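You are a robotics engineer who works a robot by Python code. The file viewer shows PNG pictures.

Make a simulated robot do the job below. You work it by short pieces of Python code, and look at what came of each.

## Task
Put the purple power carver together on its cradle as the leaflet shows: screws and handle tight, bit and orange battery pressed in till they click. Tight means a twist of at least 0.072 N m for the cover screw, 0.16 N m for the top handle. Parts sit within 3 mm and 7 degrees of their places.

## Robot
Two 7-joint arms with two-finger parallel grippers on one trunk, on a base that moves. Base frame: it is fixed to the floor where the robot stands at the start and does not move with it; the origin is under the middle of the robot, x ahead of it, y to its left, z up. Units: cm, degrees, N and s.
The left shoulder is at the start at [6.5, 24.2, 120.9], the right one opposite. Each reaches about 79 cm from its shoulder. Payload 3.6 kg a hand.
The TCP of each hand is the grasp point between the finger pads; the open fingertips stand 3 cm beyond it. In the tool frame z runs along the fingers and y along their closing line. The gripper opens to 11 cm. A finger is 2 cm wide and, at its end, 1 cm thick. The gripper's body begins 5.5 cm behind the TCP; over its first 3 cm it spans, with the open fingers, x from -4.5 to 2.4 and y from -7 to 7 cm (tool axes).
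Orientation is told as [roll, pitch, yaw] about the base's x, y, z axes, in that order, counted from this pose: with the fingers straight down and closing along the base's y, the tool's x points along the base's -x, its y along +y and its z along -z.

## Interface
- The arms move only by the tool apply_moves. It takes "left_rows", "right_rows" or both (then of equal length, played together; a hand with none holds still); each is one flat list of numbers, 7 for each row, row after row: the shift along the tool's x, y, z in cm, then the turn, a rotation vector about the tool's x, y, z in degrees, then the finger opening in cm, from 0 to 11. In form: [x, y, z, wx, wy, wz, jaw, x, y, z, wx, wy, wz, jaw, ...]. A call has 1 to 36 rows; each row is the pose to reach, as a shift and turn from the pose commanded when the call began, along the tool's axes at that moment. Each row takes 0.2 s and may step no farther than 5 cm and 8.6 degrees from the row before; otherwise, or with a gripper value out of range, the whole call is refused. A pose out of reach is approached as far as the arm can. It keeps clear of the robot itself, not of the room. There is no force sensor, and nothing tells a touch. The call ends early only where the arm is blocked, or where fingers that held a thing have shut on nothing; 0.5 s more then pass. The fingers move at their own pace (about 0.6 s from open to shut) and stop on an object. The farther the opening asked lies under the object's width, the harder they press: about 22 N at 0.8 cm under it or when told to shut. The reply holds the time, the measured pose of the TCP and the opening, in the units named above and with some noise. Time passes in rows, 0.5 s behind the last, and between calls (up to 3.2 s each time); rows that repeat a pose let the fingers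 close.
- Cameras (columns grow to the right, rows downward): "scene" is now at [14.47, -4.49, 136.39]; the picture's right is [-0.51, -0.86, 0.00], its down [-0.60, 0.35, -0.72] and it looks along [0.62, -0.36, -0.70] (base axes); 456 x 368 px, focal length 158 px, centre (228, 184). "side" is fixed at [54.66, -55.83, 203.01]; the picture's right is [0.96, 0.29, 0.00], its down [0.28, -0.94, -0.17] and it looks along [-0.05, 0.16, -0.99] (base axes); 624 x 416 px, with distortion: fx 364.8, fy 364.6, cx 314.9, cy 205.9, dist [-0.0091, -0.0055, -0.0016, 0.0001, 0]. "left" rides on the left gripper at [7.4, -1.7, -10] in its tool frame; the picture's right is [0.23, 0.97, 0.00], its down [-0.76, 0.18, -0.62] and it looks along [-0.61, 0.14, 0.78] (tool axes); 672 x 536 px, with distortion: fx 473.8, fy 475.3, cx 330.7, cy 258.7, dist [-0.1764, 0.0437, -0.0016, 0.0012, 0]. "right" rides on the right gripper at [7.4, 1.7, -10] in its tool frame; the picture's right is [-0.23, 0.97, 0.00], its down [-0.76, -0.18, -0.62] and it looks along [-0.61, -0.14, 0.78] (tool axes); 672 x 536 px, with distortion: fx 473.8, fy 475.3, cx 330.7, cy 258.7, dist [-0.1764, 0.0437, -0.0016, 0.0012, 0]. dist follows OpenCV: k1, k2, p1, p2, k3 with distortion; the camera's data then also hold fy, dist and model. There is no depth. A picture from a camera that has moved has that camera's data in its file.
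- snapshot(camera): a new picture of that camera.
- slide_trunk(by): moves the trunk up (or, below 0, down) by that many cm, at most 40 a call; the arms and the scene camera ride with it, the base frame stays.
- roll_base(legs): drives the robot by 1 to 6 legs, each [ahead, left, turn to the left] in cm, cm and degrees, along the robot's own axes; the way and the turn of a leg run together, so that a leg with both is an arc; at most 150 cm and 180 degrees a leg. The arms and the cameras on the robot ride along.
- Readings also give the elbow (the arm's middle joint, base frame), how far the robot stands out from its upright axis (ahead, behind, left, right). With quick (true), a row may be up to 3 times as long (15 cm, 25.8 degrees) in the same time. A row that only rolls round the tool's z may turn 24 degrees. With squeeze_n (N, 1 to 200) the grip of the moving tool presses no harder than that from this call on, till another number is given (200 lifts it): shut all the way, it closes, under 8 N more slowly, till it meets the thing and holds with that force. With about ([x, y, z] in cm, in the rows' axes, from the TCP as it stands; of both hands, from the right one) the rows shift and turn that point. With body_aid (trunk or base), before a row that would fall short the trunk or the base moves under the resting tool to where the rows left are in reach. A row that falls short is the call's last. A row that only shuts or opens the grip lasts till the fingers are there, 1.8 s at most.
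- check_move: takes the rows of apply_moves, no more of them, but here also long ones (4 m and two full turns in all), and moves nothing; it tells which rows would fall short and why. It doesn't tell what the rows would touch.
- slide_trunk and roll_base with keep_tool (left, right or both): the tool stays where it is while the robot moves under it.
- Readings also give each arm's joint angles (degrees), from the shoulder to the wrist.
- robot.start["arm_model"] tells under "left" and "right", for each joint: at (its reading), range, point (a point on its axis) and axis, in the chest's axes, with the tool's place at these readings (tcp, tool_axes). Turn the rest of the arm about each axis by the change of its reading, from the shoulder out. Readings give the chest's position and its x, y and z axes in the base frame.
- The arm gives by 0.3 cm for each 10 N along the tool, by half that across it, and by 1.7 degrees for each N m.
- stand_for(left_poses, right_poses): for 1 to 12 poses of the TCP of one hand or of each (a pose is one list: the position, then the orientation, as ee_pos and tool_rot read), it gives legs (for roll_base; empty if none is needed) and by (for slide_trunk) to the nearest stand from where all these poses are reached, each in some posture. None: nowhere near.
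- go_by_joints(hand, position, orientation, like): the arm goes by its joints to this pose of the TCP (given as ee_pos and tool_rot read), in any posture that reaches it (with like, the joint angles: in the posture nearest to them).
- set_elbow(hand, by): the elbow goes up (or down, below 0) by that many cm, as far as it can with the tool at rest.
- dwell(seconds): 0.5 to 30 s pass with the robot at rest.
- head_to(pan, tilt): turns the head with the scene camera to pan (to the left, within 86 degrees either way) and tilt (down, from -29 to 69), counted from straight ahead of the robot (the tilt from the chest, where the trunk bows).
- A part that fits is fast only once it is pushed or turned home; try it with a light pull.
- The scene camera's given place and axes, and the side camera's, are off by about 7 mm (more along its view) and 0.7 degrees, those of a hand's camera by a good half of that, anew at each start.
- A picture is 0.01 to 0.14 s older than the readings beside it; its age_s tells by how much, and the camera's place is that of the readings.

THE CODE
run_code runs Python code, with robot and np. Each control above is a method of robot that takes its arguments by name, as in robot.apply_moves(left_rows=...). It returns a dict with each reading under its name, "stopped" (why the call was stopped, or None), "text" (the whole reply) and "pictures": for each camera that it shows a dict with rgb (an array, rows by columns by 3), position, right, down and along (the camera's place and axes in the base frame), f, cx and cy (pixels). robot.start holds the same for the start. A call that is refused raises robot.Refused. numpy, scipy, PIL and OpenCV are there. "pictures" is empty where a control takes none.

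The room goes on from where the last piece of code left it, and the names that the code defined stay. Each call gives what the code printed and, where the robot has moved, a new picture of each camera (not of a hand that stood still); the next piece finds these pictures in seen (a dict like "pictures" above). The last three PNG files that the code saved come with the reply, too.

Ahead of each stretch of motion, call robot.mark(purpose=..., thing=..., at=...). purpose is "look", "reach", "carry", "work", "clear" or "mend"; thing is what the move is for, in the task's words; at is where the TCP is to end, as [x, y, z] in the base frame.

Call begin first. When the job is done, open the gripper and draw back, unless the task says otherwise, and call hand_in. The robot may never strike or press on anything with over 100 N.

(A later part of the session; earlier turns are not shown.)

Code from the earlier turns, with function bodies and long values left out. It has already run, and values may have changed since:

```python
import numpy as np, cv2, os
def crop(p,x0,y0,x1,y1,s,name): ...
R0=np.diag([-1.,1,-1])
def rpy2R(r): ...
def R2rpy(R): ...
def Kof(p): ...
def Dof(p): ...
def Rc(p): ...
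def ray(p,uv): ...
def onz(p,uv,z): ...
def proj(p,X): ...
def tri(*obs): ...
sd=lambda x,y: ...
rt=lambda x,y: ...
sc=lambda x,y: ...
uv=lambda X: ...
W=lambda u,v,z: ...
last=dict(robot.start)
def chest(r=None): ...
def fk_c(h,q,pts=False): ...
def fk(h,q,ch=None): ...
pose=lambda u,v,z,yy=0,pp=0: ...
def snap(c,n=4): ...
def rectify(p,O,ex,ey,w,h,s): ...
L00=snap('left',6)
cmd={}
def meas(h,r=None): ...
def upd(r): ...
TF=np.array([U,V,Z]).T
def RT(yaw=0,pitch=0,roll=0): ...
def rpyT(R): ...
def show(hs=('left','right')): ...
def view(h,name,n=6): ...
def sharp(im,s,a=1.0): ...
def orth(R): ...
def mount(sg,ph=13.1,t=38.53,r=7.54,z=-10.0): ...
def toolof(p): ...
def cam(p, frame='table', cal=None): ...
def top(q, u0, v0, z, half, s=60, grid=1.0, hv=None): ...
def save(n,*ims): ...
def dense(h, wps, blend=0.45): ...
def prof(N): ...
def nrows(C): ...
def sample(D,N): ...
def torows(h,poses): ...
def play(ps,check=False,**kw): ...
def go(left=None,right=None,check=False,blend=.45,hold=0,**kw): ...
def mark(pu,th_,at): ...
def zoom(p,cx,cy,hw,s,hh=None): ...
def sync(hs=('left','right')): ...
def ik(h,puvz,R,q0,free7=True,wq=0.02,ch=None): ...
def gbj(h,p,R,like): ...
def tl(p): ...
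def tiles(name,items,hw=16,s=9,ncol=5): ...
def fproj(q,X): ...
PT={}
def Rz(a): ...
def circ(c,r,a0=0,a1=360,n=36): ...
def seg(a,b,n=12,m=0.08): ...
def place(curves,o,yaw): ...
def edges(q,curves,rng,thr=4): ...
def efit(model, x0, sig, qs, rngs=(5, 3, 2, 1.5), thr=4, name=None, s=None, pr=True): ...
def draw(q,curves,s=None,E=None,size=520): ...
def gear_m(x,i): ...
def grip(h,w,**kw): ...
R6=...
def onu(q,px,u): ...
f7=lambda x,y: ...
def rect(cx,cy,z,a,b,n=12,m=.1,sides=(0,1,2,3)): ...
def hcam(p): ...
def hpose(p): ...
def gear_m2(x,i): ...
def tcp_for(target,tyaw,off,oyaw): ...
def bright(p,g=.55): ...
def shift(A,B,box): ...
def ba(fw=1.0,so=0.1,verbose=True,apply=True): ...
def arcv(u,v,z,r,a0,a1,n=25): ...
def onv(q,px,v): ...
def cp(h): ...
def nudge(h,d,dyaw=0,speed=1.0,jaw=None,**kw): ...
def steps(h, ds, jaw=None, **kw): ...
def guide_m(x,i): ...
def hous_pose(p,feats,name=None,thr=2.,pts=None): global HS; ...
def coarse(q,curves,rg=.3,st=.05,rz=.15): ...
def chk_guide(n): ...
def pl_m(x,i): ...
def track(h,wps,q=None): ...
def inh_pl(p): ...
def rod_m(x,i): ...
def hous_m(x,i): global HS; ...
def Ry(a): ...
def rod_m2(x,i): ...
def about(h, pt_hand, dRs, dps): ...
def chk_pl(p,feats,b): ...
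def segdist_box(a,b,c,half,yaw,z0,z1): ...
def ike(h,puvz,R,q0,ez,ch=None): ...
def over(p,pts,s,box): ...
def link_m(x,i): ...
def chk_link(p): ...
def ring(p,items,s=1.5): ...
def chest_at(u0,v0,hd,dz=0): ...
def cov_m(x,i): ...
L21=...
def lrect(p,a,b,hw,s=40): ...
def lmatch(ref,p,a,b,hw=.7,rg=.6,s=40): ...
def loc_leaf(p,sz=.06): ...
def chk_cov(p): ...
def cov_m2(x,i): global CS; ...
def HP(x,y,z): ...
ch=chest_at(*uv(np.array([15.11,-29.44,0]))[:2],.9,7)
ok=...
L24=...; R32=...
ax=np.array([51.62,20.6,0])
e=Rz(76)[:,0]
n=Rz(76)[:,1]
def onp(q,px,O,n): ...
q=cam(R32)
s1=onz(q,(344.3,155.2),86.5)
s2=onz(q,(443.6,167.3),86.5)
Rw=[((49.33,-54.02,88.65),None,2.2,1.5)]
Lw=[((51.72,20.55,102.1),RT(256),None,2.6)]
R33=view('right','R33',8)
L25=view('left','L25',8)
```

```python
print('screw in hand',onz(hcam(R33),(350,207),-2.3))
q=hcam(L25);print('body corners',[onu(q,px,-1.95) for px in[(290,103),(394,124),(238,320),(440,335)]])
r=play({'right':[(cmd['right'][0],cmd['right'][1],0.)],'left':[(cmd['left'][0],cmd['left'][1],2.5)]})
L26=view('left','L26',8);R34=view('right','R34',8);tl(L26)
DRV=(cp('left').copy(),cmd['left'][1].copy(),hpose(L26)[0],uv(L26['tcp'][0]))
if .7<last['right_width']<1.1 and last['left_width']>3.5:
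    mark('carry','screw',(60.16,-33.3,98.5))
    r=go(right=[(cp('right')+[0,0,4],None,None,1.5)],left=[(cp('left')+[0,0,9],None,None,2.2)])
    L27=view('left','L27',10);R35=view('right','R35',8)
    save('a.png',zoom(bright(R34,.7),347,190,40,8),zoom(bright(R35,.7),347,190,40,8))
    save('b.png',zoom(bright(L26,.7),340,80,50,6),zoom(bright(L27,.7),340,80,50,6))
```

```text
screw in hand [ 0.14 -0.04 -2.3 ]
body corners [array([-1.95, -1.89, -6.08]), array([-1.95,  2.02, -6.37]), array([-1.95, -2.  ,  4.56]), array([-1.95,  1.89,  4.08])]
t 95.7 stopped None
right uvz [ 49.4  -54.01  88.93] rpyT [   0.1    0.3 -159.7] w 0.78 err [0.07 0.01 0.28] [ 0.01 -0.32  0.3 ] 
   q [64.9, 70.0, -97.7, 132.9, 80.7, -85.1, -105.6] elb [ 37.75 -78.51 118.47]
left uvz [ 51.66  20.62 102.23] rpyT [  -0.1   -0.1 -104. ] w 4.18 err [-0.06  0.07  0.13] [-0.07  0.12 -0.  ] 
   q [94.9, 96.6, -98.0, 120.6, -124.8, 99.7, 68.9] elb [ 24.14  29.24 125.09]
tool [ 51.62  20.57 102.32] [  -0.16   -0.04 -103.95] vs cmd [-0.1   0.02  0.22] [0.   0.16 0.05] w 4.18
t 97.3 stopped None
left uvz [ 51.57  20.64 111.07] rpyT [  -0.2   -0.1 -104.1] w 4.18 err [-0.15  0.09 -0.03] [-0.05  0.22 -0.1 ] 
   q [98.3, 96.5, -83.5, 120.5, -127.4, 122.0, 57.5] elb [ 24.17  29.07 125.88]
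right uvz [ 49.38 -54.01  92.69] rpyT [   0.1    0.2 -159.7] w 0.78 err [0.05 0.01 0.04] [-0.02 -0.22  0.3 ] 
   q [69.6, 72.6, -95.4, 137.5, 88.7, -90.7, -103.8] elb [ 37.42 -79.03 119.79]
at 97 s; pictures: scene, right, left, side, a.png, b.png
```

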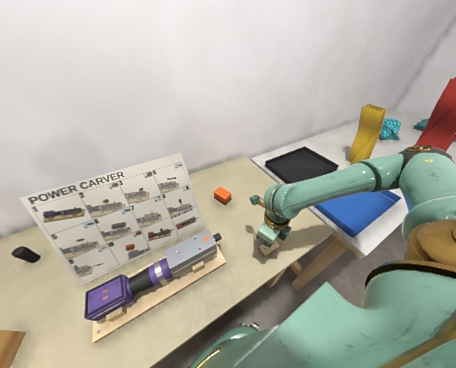

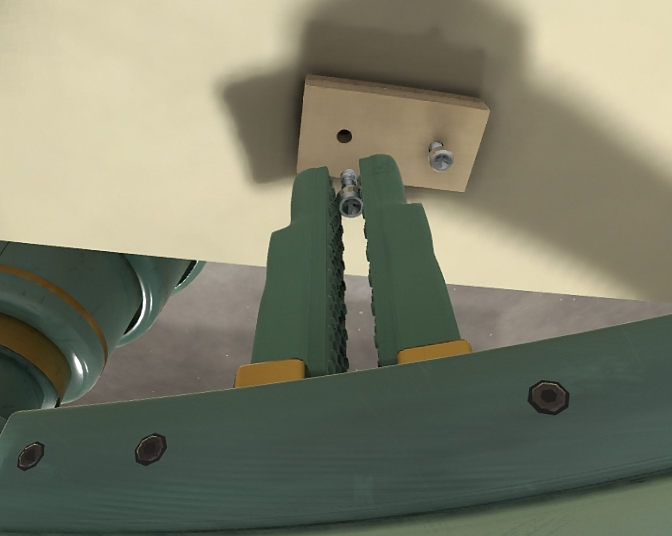

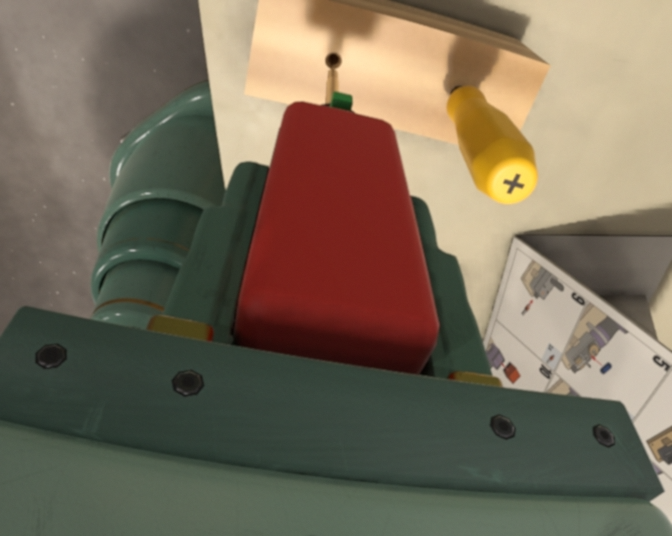

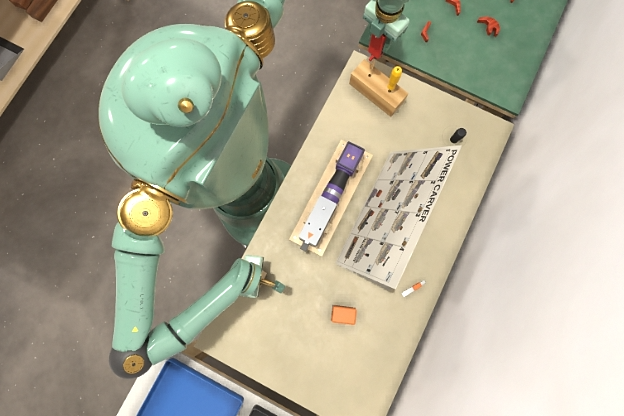

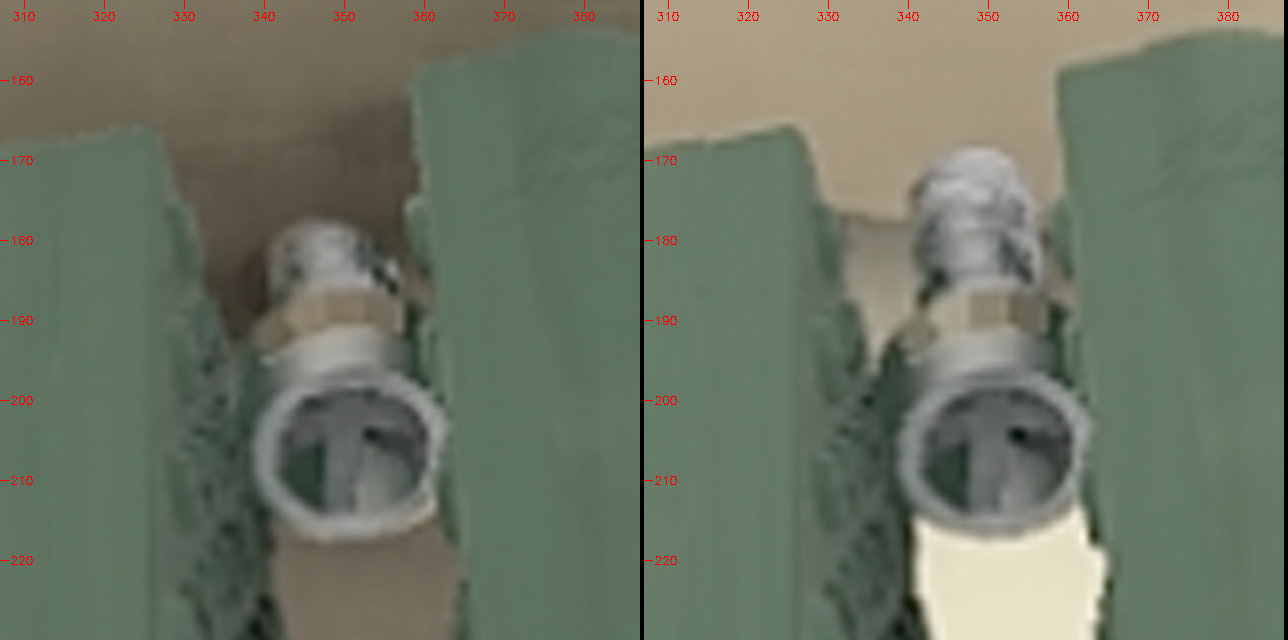

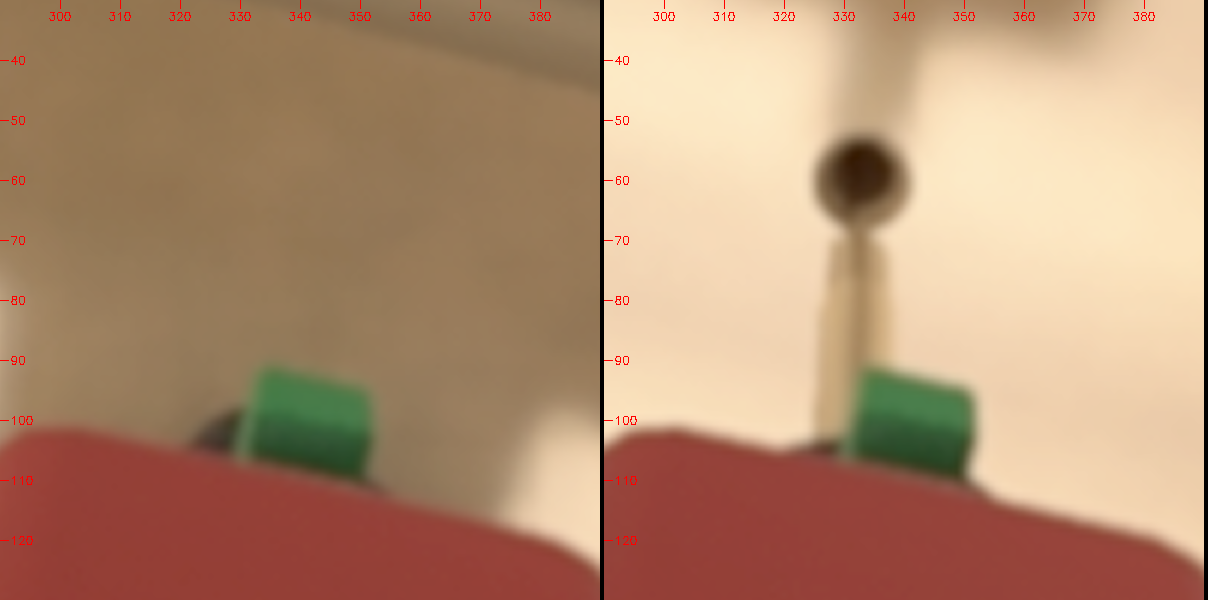

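```python
q=hcam(R35);hd=onz(q,(350.6,207.2),-2.33);tp=onu(q,(348,168.7),hd[0]-.235);print('head',hd,'tip edge',tp)
ST=np.array([hd[0],hd[1],tp[2]]);print(ST)
print('driver tip',onu(hcam(L27),(332.7,68),0.))
HF=HP(5.99,-1.85,94.72);HB=HP(5.99,1.85,94.72);print(HF,HB)
p,y=tcp_for(HB+[0,0,.8],270,ST,0)
Rw=[((51,-51,99.5),RT(212),None),((p[0],p[1]-.5,103),RT(270),None),(p,None,None,1.6)]
Lw=[((52,14,118),None,None),((56,0,119),RT(262),None)]
r=go(right=Rw,left=Lw,check=True)
if 'every row' in r['text']:
    r=go(right=Rw,left=Lw);R36=view('right','R36',8);tl(R36)
    save('a.png',zoom(bright(R36,.7),310,175,90,7,55))
```

```text
head [ 0.17 -0.03 -2.33] tip edge [-0.07  0.01 -4.25]
[ 0.17 -0.03 -4.25]
driver tip [  0.     0.09 -18.5 ]
[ 56.47 -33.26  94.72] [ 60.17 -33.27  94.72]
13 rows: every row is in reach
t 101.1 stopped None
left uvz [ 55.81   0.14 119.11] rpyT [  0.    0.  -98.3] w 4.18 err [-0.19  0.14  0.11] [ 0.   0.  -0.3] 
   q [104.2, 60.6, -74.0, 125.0, -122.9, 135.6, 97.7] elb [ 42.66  23.91 129.14]
right uvz [ 59.98 -33.07  99.93] rpyT [ -0.    0.1 -89.7] w 0.78 err [-0.22  0.03  0.16] [0.1 0.  0.3] 
   q [82.0, 27.2, -87.1, 111.7, 114.1, -111.4, -149.1] elb [ 54.34 -61.67 118.9 ]
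tool [ 60.06 -33.22  99.81] [ -0.01  -0.06 -89.72] vs cmd [-0.14 -0.11  0.04] [-0.06  0.01  0.28] w 0.78
at 101 s; pictures: scene, right, left, side, a.png
```

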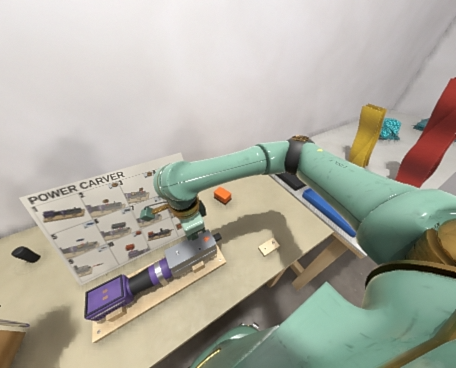

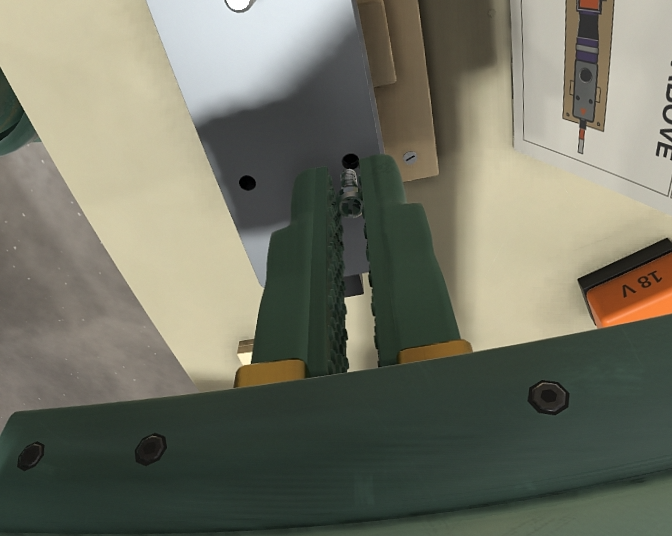

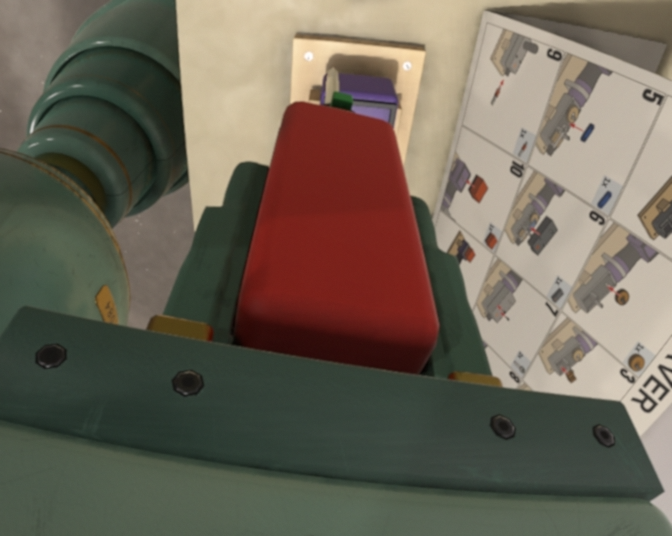

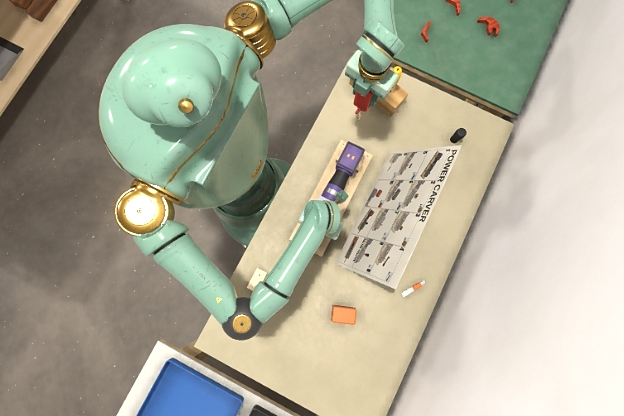

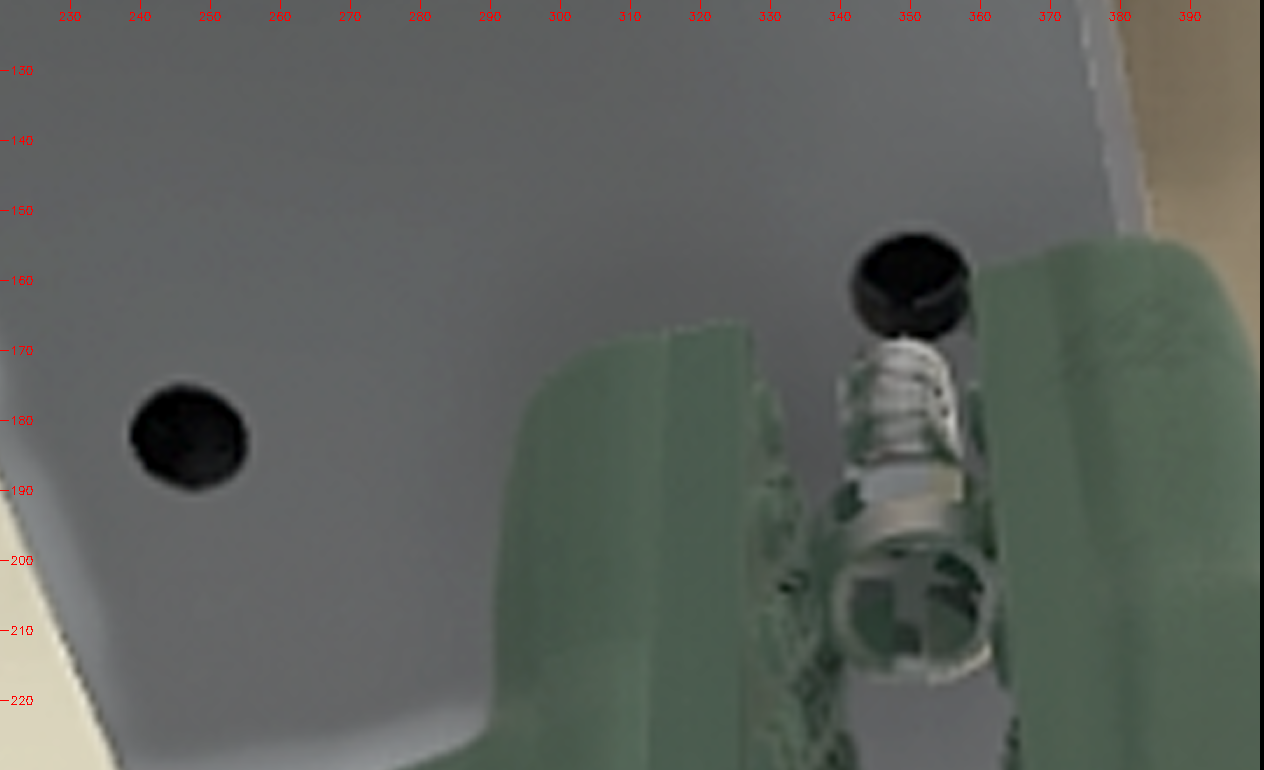

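```python
def blob(p,px,r=12):
    x,y=int(round(px[0])),int(round(px[1]));g=cv2.cvtColor(p['rgb'],cv2.COLOR_RGB2GRAY)[y-r:y+r+1,x-r:x+r+1].astype(float)
    g=cv2.resize(g,None,fx=4,fy=4,interpolation=cv2.INTER_CUBIC);t=(np.percentile(g,5)+np.percentile(g,75))/2
    n,lab=cv2.connectedComponents((g<t).astype(np.uint8));k=lab[4*r+2,4*r+2];ys,xs=np.nonzero(lab==k)
    return np.array([x-r+(xs.mean()+.5)/4-.5,y-r+(ys.mean()+.5)/4-.5])
def cov_pose(p,feats,name=None,rg=.3):
    # cover pose in table axes, as this picture sees it
    def m(y,i):
        F={'hF':[circ((0,-1.85,0),.3)],'hB':[circ((0,1.85,0),.3)],'sF':[seg((-5.5,-2.9,0),(3,-2.9,0),30,.02)],'sB':[seg((-5.5,2.9,0),(3,2.9,0),30,.02)],'sFr':[seg((-5.5,-2.9,0),(-1.2,-2.9,0),24,.02)],'sBr':[seg((-5.5,2.9,0),(-1.2,2.9,0),24,.02)],'sFn':[seg((1.2,-2.9,0),(4.5,-2.9,0),20,.02)],'sBn':[seg((1.2,2.9,0),(4.5,2.9,0),20,.02)],'nose':[seg((5,-2.5,0),(5,2.5,0),20,.02)]}
        return place([c for k in feats.split() for c in F[k]],y[:3],y[3])
    q=cam(bright({k:v for k,v in p.items() if k!='off'},.7));y0=np.r_[HP(5.99,0,94.72),-90.15];y0[:3]+=coarse(q,m(y0,0),rg=rg)
    return efit(m,y0,[.15,.15,.1,.15],[q],rngs=(2.5,2,1.5),thr=1.5,name=name,s=2.5)
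def chk_scr(p,sg,feats):
    y=cov_pose(p,feats,'b.png');t,R=hpose(p);hole=y[:3]+Rz(y[3])@[0,sg*1.85,0];e=t+R@ST-hole;print('tip - hole',e);return e
ST=np.array([.17,0.,-4.25])
e=chk_scr(R36,1,'hF hB sF sBr')
r=steps('right',[(-e[0]*.7,-e[1]*.7,-(e[2]-.35))])
R37=view('right','R37',8);tl(R37);e=chk_scr(R37,1,'hF sF sBr')
save('a.png',zoom(bright(R37,.7),310,175,90,7,55))
```

```text
fit [58.263, -33.424, 94.538, -90.341] 
  +- [0.006, 0.011, 0.02, 0.075] med px 0.24 n 127
tip - hole [-0.06  0.04  1.02]
t 101.8 stopped None
right uvz [ 60.07 -33.38  99.19] rpyT [ -0.1   0.1 -89.7] w 0.78 err [-0.17 -0.25  0.09] [0.1 0.1 0.3] 
   q [81.0, 27.3, -87.2, 111.5, 112.9, -111.0, -149.8] elb [ 54.05 -62.04 118.38]
tool [ 60.17 -33.3   99.3 ] [ -0.06  -0.03 -89.74] vs cmd [-0.06 -0.17  0.2 ] [-0.03  0.06  0.26] w 0.78
fit [58.364, -33.401, 94.741, -90.47] 
  +- [0.007, 0.014, 0.02, 0.089] med px 0.21 n 91
tip - hole [-0.05 -0.06  0.31]
at 102 s; pictures: scene, right, side, b.png, a.png
```

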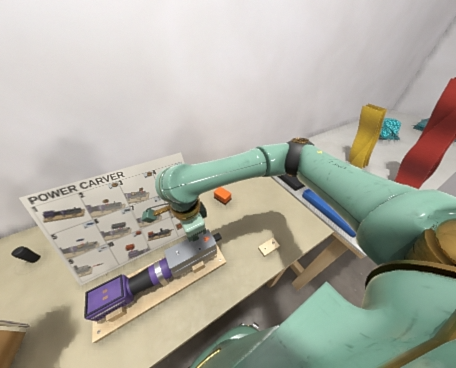

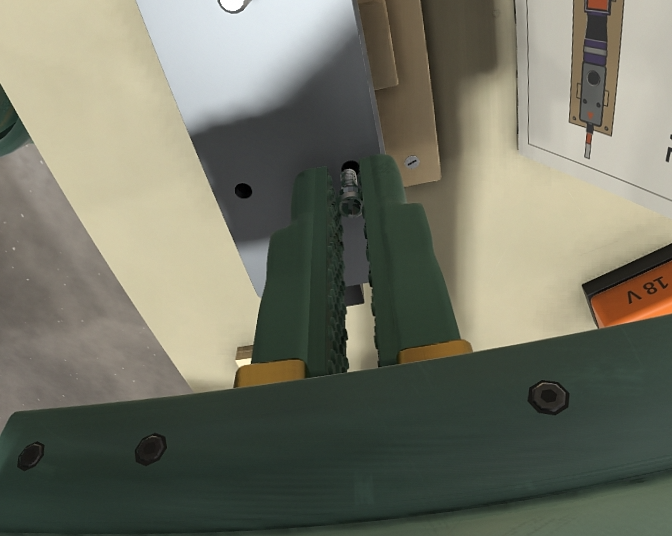

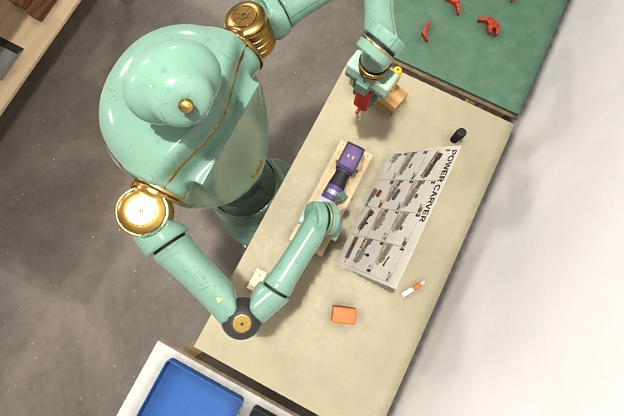

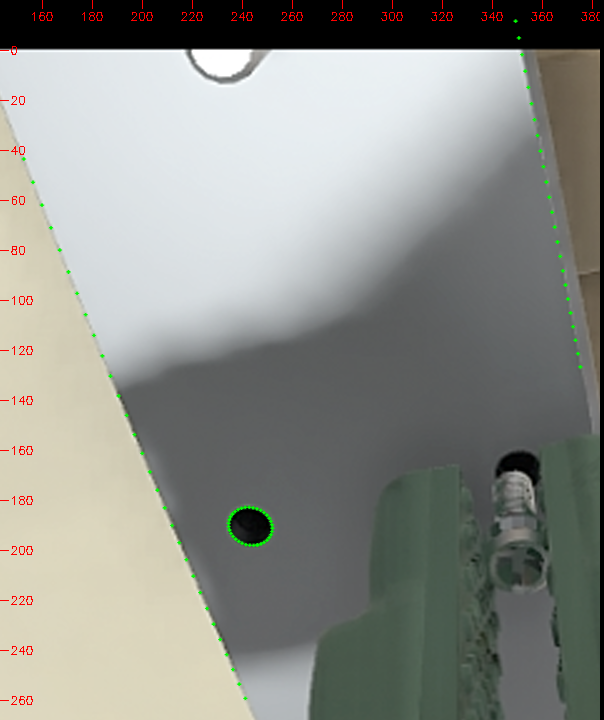

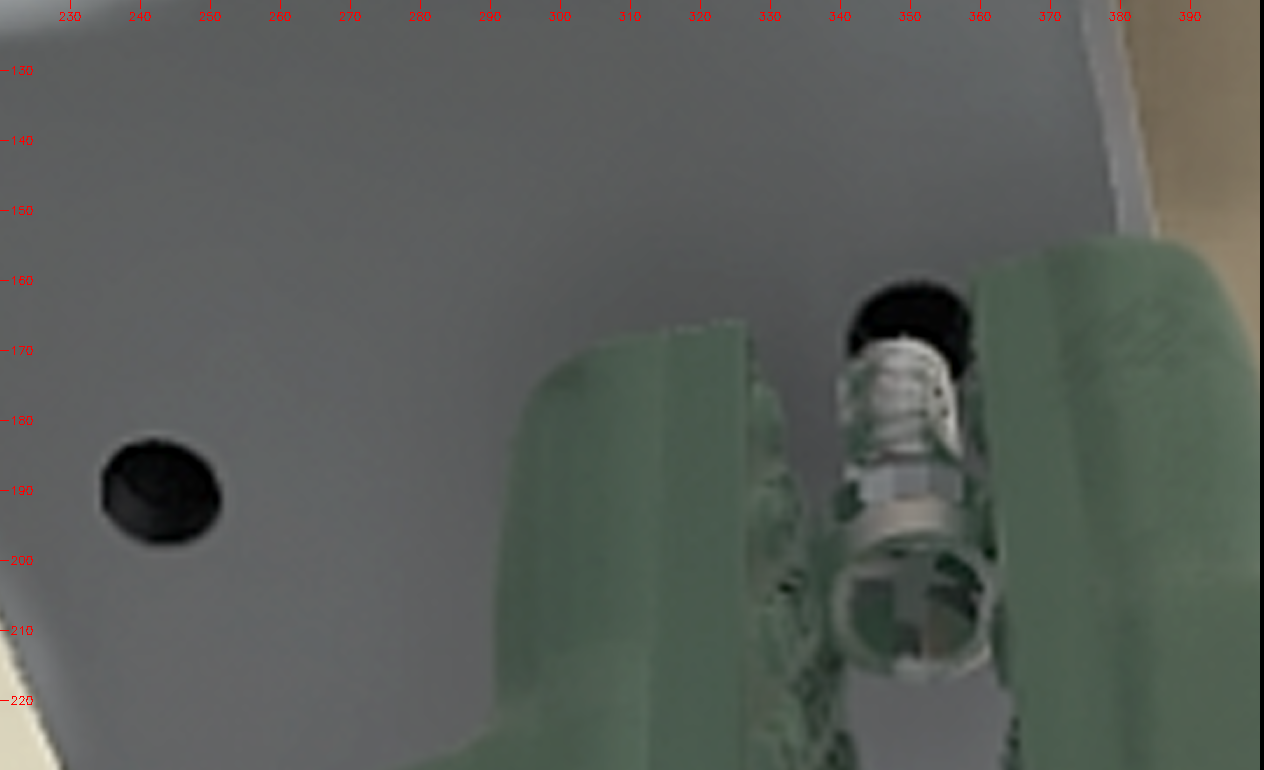

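```python
r=steps('right',[(.04,.05,-.1),(.04,.05,-.4),(.04,.05,-.75)])
R38=view('right','R38',8);tl(R38);e=chk_scr(R38,1,'hF sF sBr')
save('a.png',zoom(bright(R38,.7),348,190,36,9))
```

```text
t 102.6 stopped None
right uvz [ 60.14 -33.2   98.55] rpyT [ -0.    0.1 -89.7] w 0.78 err [-0.13 -0.12  0.2 ] [0.1 0.  0.3] 
   q [80.0, 27.1, -87.4, 110.9, 111.6, -110.6, -150.3] elb [ 54.34 -61.4  117.78]
tool [ 60.03 -33.2   98.59] [ -0.11  -0.03 -89.68] vs cmd [-0.25 -0.11  0.24] [-0.03  0.11  0.32] w 0.78
fit [58.162, -33.354, 94.733, -90.403] 
  +- [0.006, 0.012, 0.017, 0.084] med px 0.15 n 92
tip - hole [ 0.01 -0.   -0.4 ]
at 103 s; pictures: scene, right, side, b.png, a.png
```

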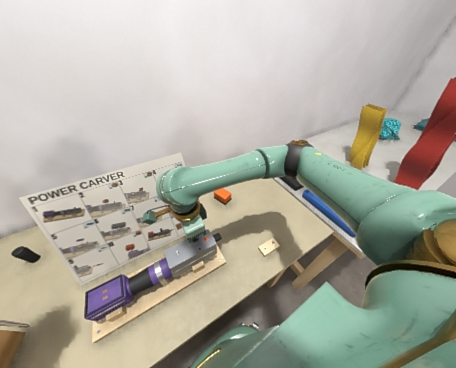

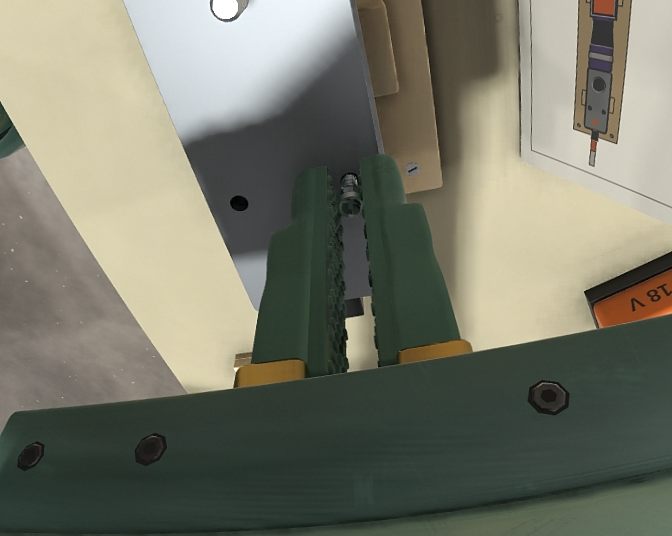

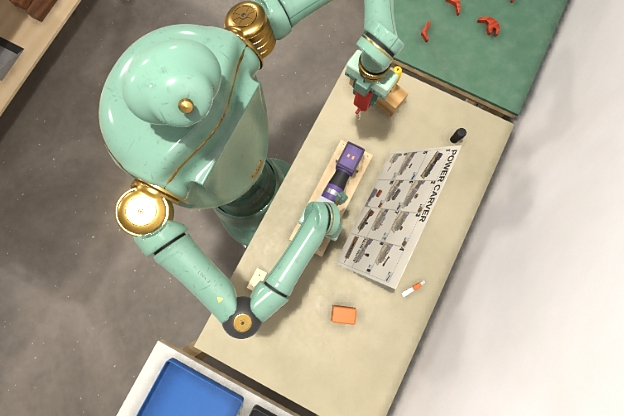

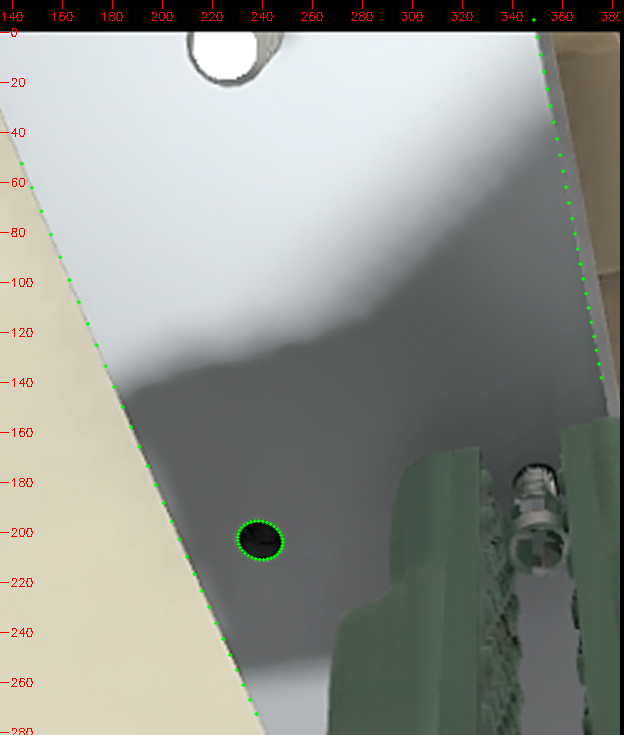

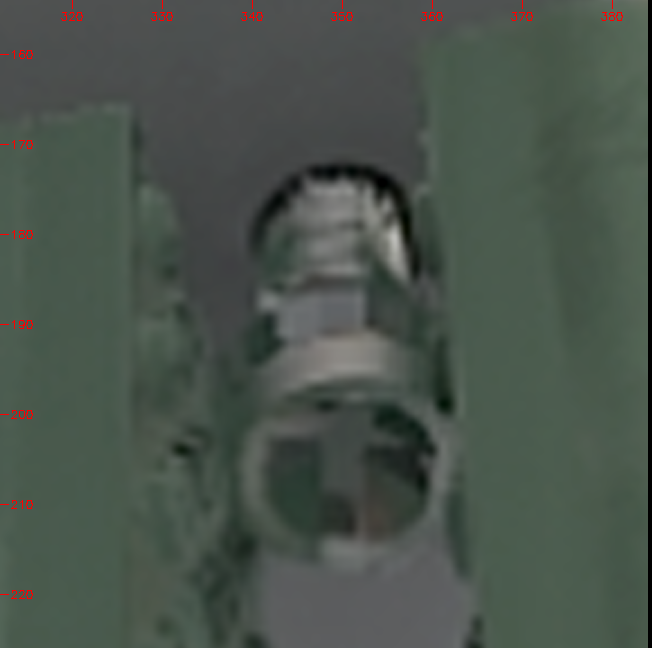

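```python
mark('work','screw',(60.17,-33.27,98.2))
r=steps('right',[(0,0,-.3)])
R39=view('right','R39',8);tl(R39);e=chk_scr(R39,1,'hF sF sBr')
save('a.png',zoom(bright(R38,.7),348,190,36,9),zoom(bright(R39,.7),348,190,36,9))
```

```text
t 103.1 stopped None
right uvz [ 60.14 -33.21  98.39] rpyT [ -0.1   0.1 -89.7] w 0.78 err [-0.14 -0.13  0.34] [0.1 0.1 0.3] 
   q [79.7, 27.0, -87.4, 110.6, 111.2, -110.5, -150.6] elb [ 54.19 -61.75 117.64]
tool [ 60.16 -33.1   98.25] [  0.01   0.05 -89.73] vs cmd [-0.11 -0.01  0.21] [ 0.05 -0.01  0.27] w 0.78
fit [58.224, -33.268, 94.632, -90.396] 
  +- [0.006, 0.012, 0.016, 0.079] med px 0.16 n 93
tip - hole [ 0.09  0.02 -0.63]
at 103 s; pictures: scene, side, b.png, a.png
```

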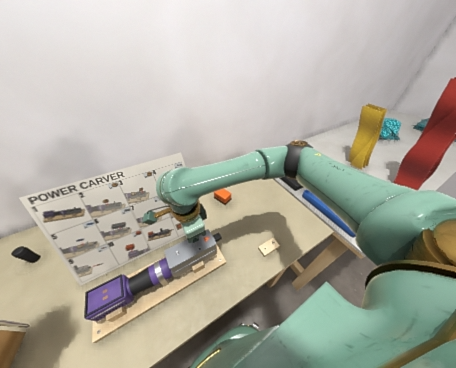

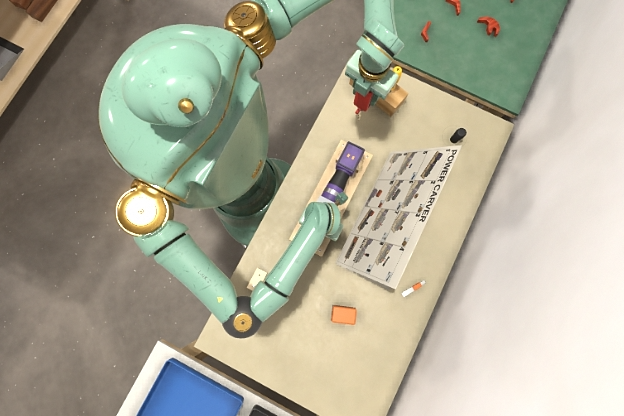

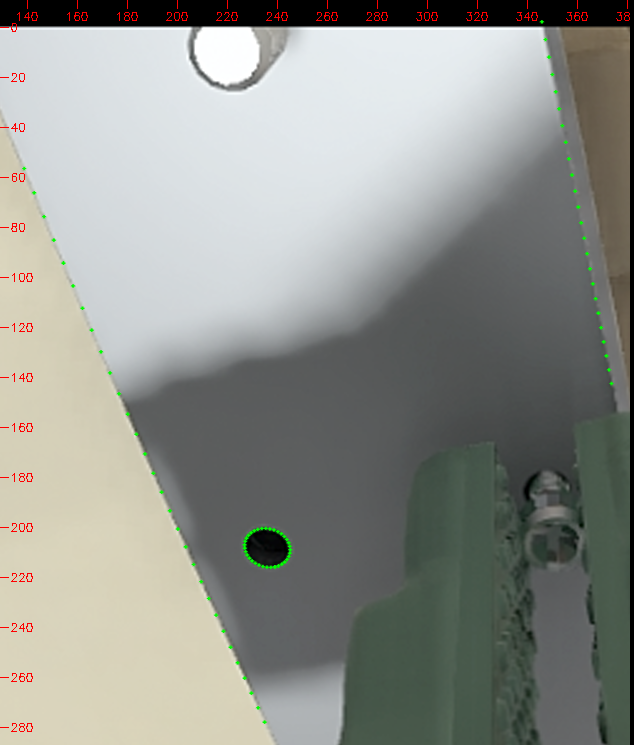

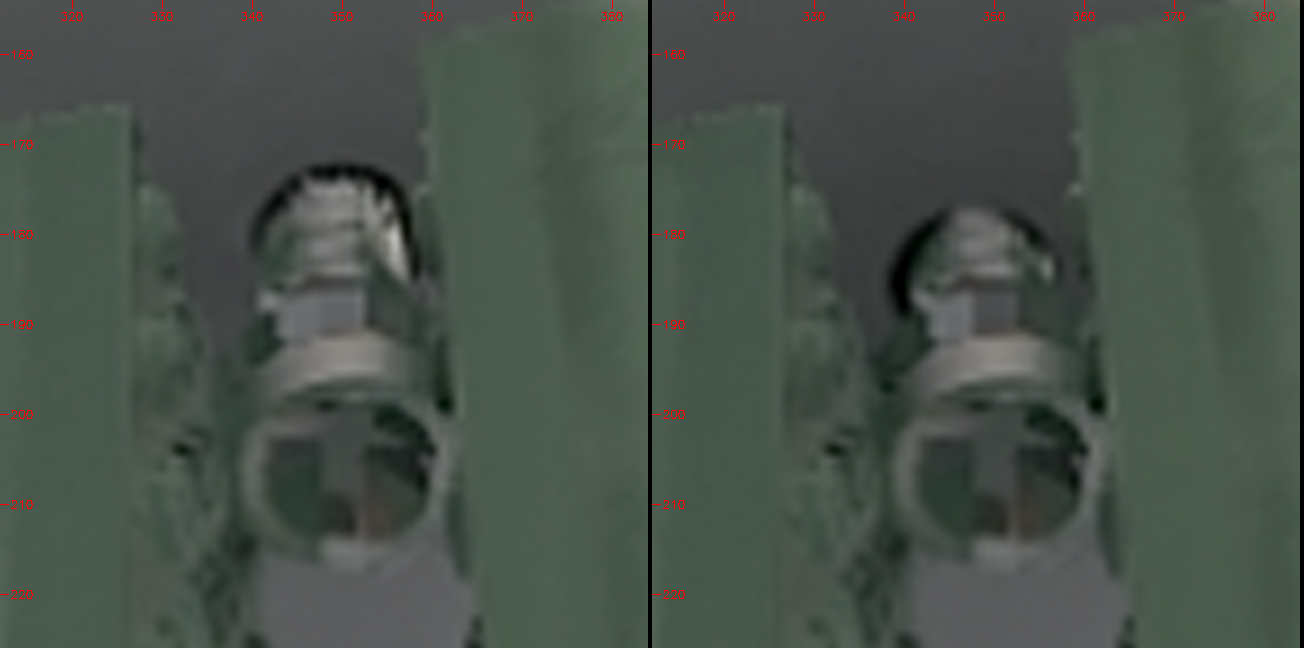

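```python
def twist(h,pt_hand,ang,dz,step=15,shift=(0,0),jaw=None,**kw):
    # ang>0: clockwise seen from above (about the tool's +z); about a point in hand axes
    n=int(np.ceil(abs(ang)/step))+1;w=np.ones(n);w[0]=w[-1]=.5;s=np.cumsum(w)/w.sum()
    p0,Rr,j=cmd[h];j=j if jaw is None else jaw;pt=R0@np.array(pt_hand,float);d=TF@np.r_[shift,dz];dt=Rr.T@d
    rows=[round(float(x),4) for k in s for x in list(dt*k)+[0,0,ang*k,j]]
    if np.abs(pt[:2]).max()>0: kw['about']=[float(x) for x in pt]
    r=upd(robot.apply_moves(**{h+'_rows':rows},**kw))
    R2_=Rr@Rz(ang);cmd[h]=[p0+Rr@pt+d-R2_@pt,R2_,j]
    if r['stopped']: print('STOPPED',r['text']);sync((h,))
    show((h,));return r
try: r=twist('right',(.17,0,-3),180,-.25,shift=(-.04,0))
except robot.Refused as ex: print('refused',ex)
R40=view('right','R40',8);tl(R40);e=chk_scr(R40,1,'hF sF sBn nose')
save('a.png',zoom(bright(R39,.7),348,190,36,9),zoom(bright(R40,.7),348,190,36,9))
```

```text
t 106.1 stopped None
right uvz [ 60.09 -33.35  97.89] rpyT [ 0.1 -0.1 90.4] w 0.79 err [-0.14  0.08  0.09] [0.1 0.1 0.4] 
   q [97.1, 25.4, -108.0, 110.7, 110.8, -87.1, 21.5] elb [ 55.75 -60.67 125.37]
tool [ 60.1  -33.51  98.01] [ 0.15 -0.15 90.49] vs cmd [-0.13 -0.08  0.21] [0.15 0.15 0.49] w 0.79
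fit [58.247, -33.221, 94.82, -90.491] 
  +- [0.003, 0.005, 0.011, 0.063] med px 0.18 n 106
tip - hole [-0.01 -0.09 -1.06]
at 106 s; pictures: scene, right, side, b.png, a.png
```

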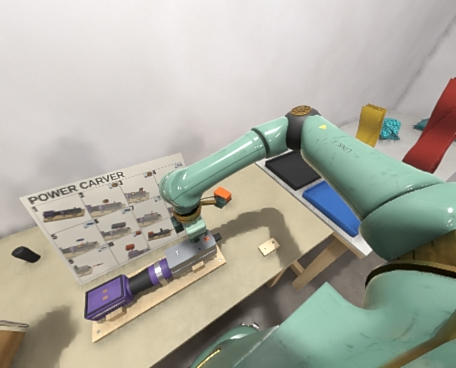

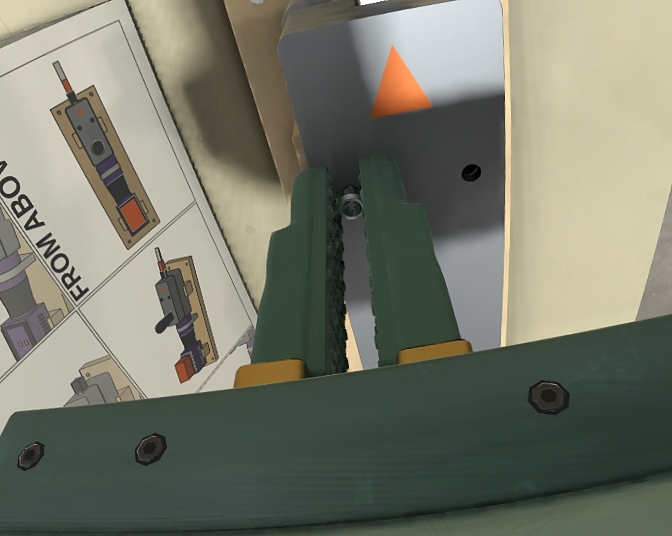

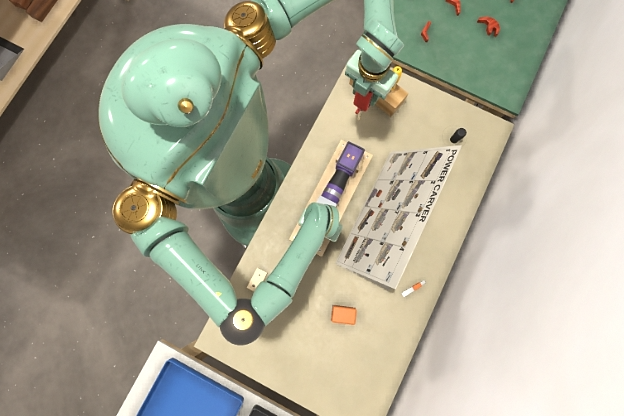

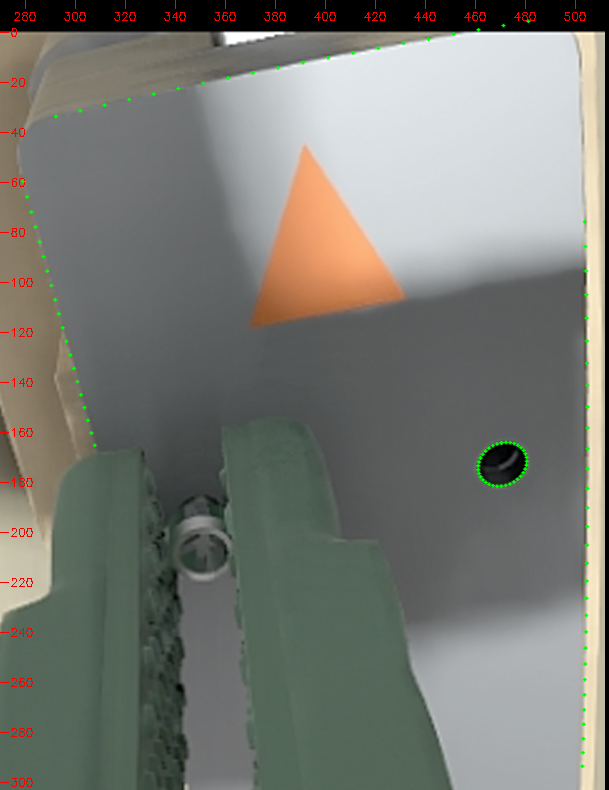

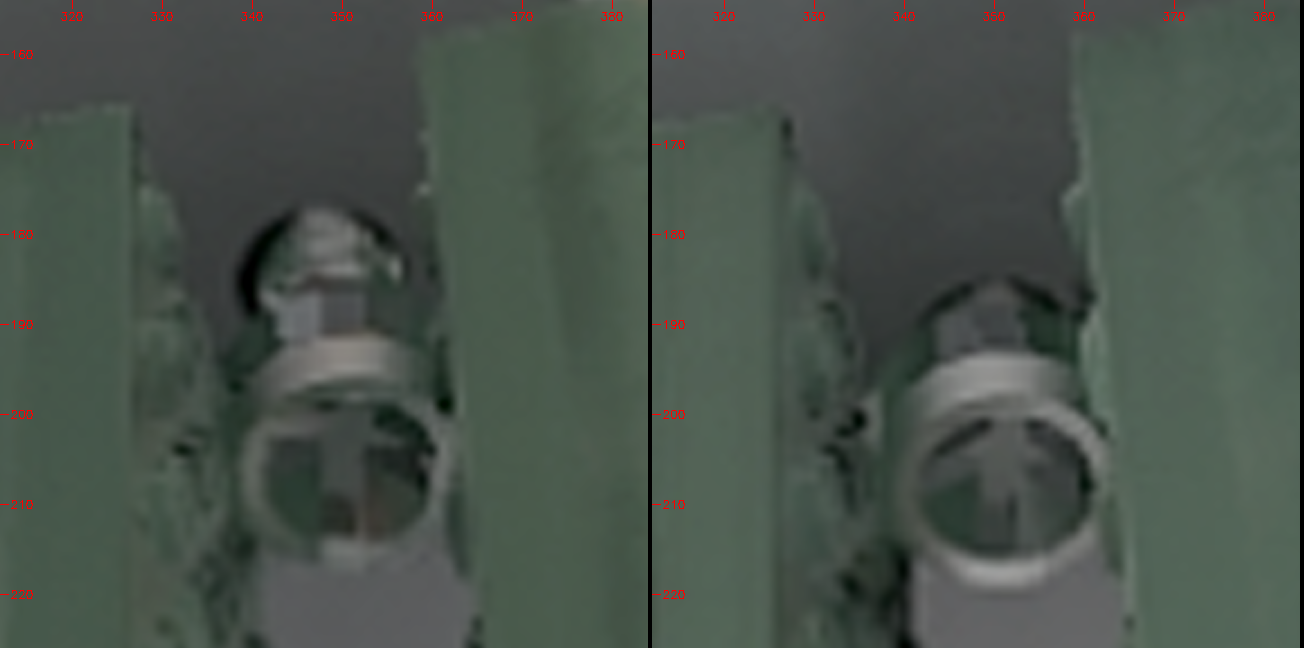

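```python
mark('clear','screw',(59.8,-34,102))
r=steps('right',[(0,0,.05,0,2.2),(0,0,.3),(0,0,1.6),(-.2,-.5,4)])
R41=view('right','R41',8)
mark('reach','screw',(49.3,-57.62,88.7))
Rw=[((56,-42,102),RT(100),None),((49.9,-56.5,96),RT(122),None),((49.3,-57.62,92),RT(125),None,2.5)]
r=go(right=Rw,check=True)
if 'every row' in r['text']:
    r=go(right=Rw);R42=view('right','R42',8);tl(R42)
save('a.png',zoom(bright(R41,.7),380,150,80,6,45))
```

```text
t 107.6 stopped None
right uvz [ 59.91 -33.92 101.94] rpyT [-0.2  0.  90.2] w 2.2 err [-0.12  0.01  0.14] [ 0.  -0.2  0.2] 
   q [102.4, 26.9, -106.6, 113.6, 116.8, -89.6, 22.8] elb [ 54.68 -61.55 128.25]
10 rows: every row is in reach
t 110.0 stopped None
right uvz [ 49.51 -57.5   92.11] rpyT [ -0.1  -0.1 125.4] w 2.2 err [0.21 0.12 0.11] [ 0.14 -0.02  0.4 ] 
   q [85.4, 77.8, -113.5, 135.2, 87.0, -81.4, -38.5] elb [ 35.2  -80.27 122.72]
tool [ 49.37 -57.52  91.91] [ -0.11  -0.1  125.34] vs cmd [ 0.07  0.1  -0.09] [ 0.15 -0.04  0.34] w 2.2
at 110 s; pictures: scene, right, side, a.png
```

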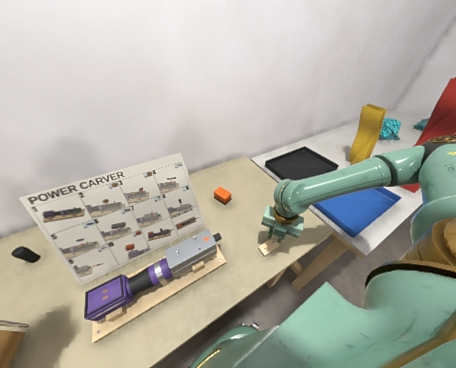

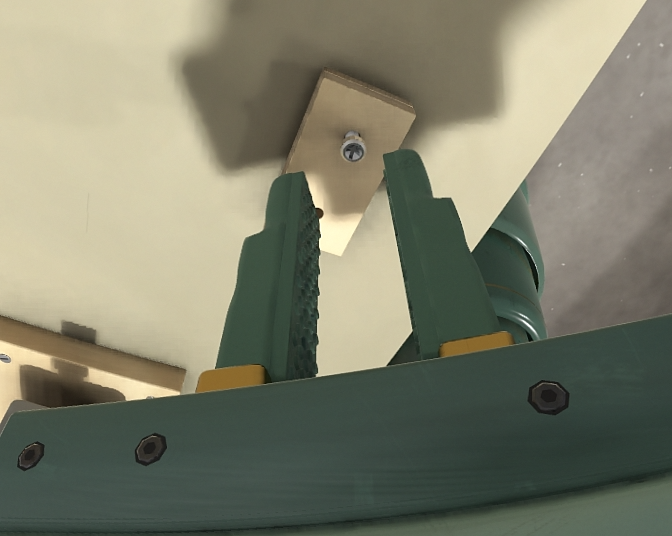

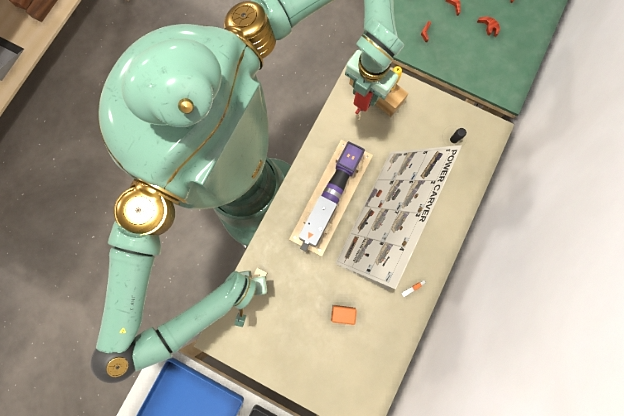

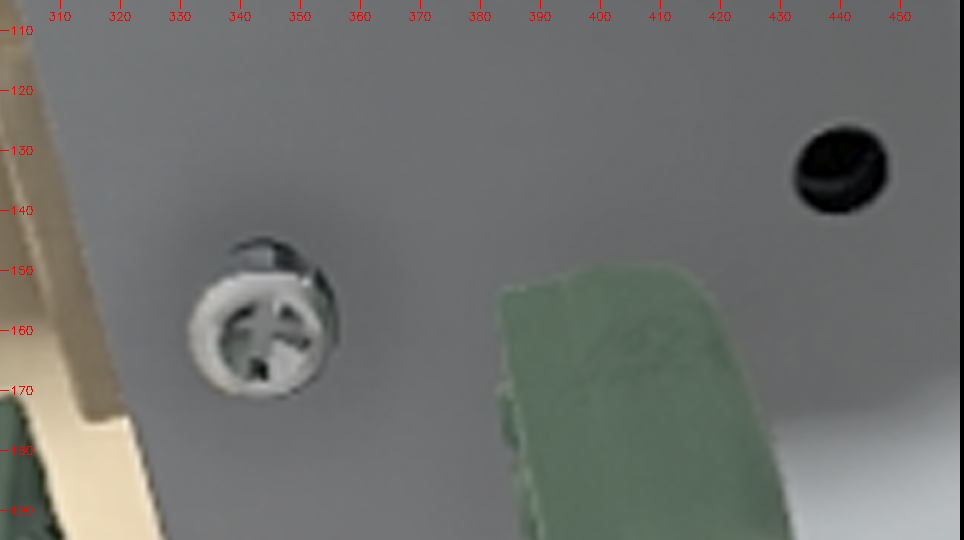

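```python
def head_fit(p,X0,name=None,frame=cam,sz=.001):
    q=frame(bright(p,.8))
    m=lambda y,i:[circ(y,.385,n=40)]
    y0=np.array(X0,float);y0+=coarse(q,m(y0,0),rg=.25,st=.025,rz=0)
    return efit(m,y0,[.1,.1,sz],[q],rngs=(2,1.5),thr=1.5,name=name,pr=False)
s=onz(cam(R42),(353.3,152.6),86.5);t,R=hpose(R42);print(s,s-t)
r=go(right=[((49.22,-57.68,88.7),None,None,1.5)])
R43=view('right','R43',8);tl(R43)
save('a.png',zoom(bright(R42,.7),350,150,30,9),zoom(bright(R43,.7),350,200,30,9))
```

```text
[ 49.2  -57.65  86.5 ] [-0.17 -0.13 -5.41]
t 111.2 stopped None
right uvz [ 49.29 -57.75  88.83] rpyT [ -0.1  -0.1 125.3] w 2.2 err [ 0.07 -0.07  0.13] [ 0.14 -0.02  0.3 ] 
   q [80.5, 75.4, -114.8, 131.6, 80.3, -76.1, -39.0] elb [ 36.39 -79.37 121.63]
tool [ 49.27 -57.77  88.85] [ -0.08  -0.23 125.24] vs cmd [ 0.05 -0.09  0.15] [0.23 0.07 0.24] w 2.2
at 111 s; pictures: scene, right, side, a.png
```

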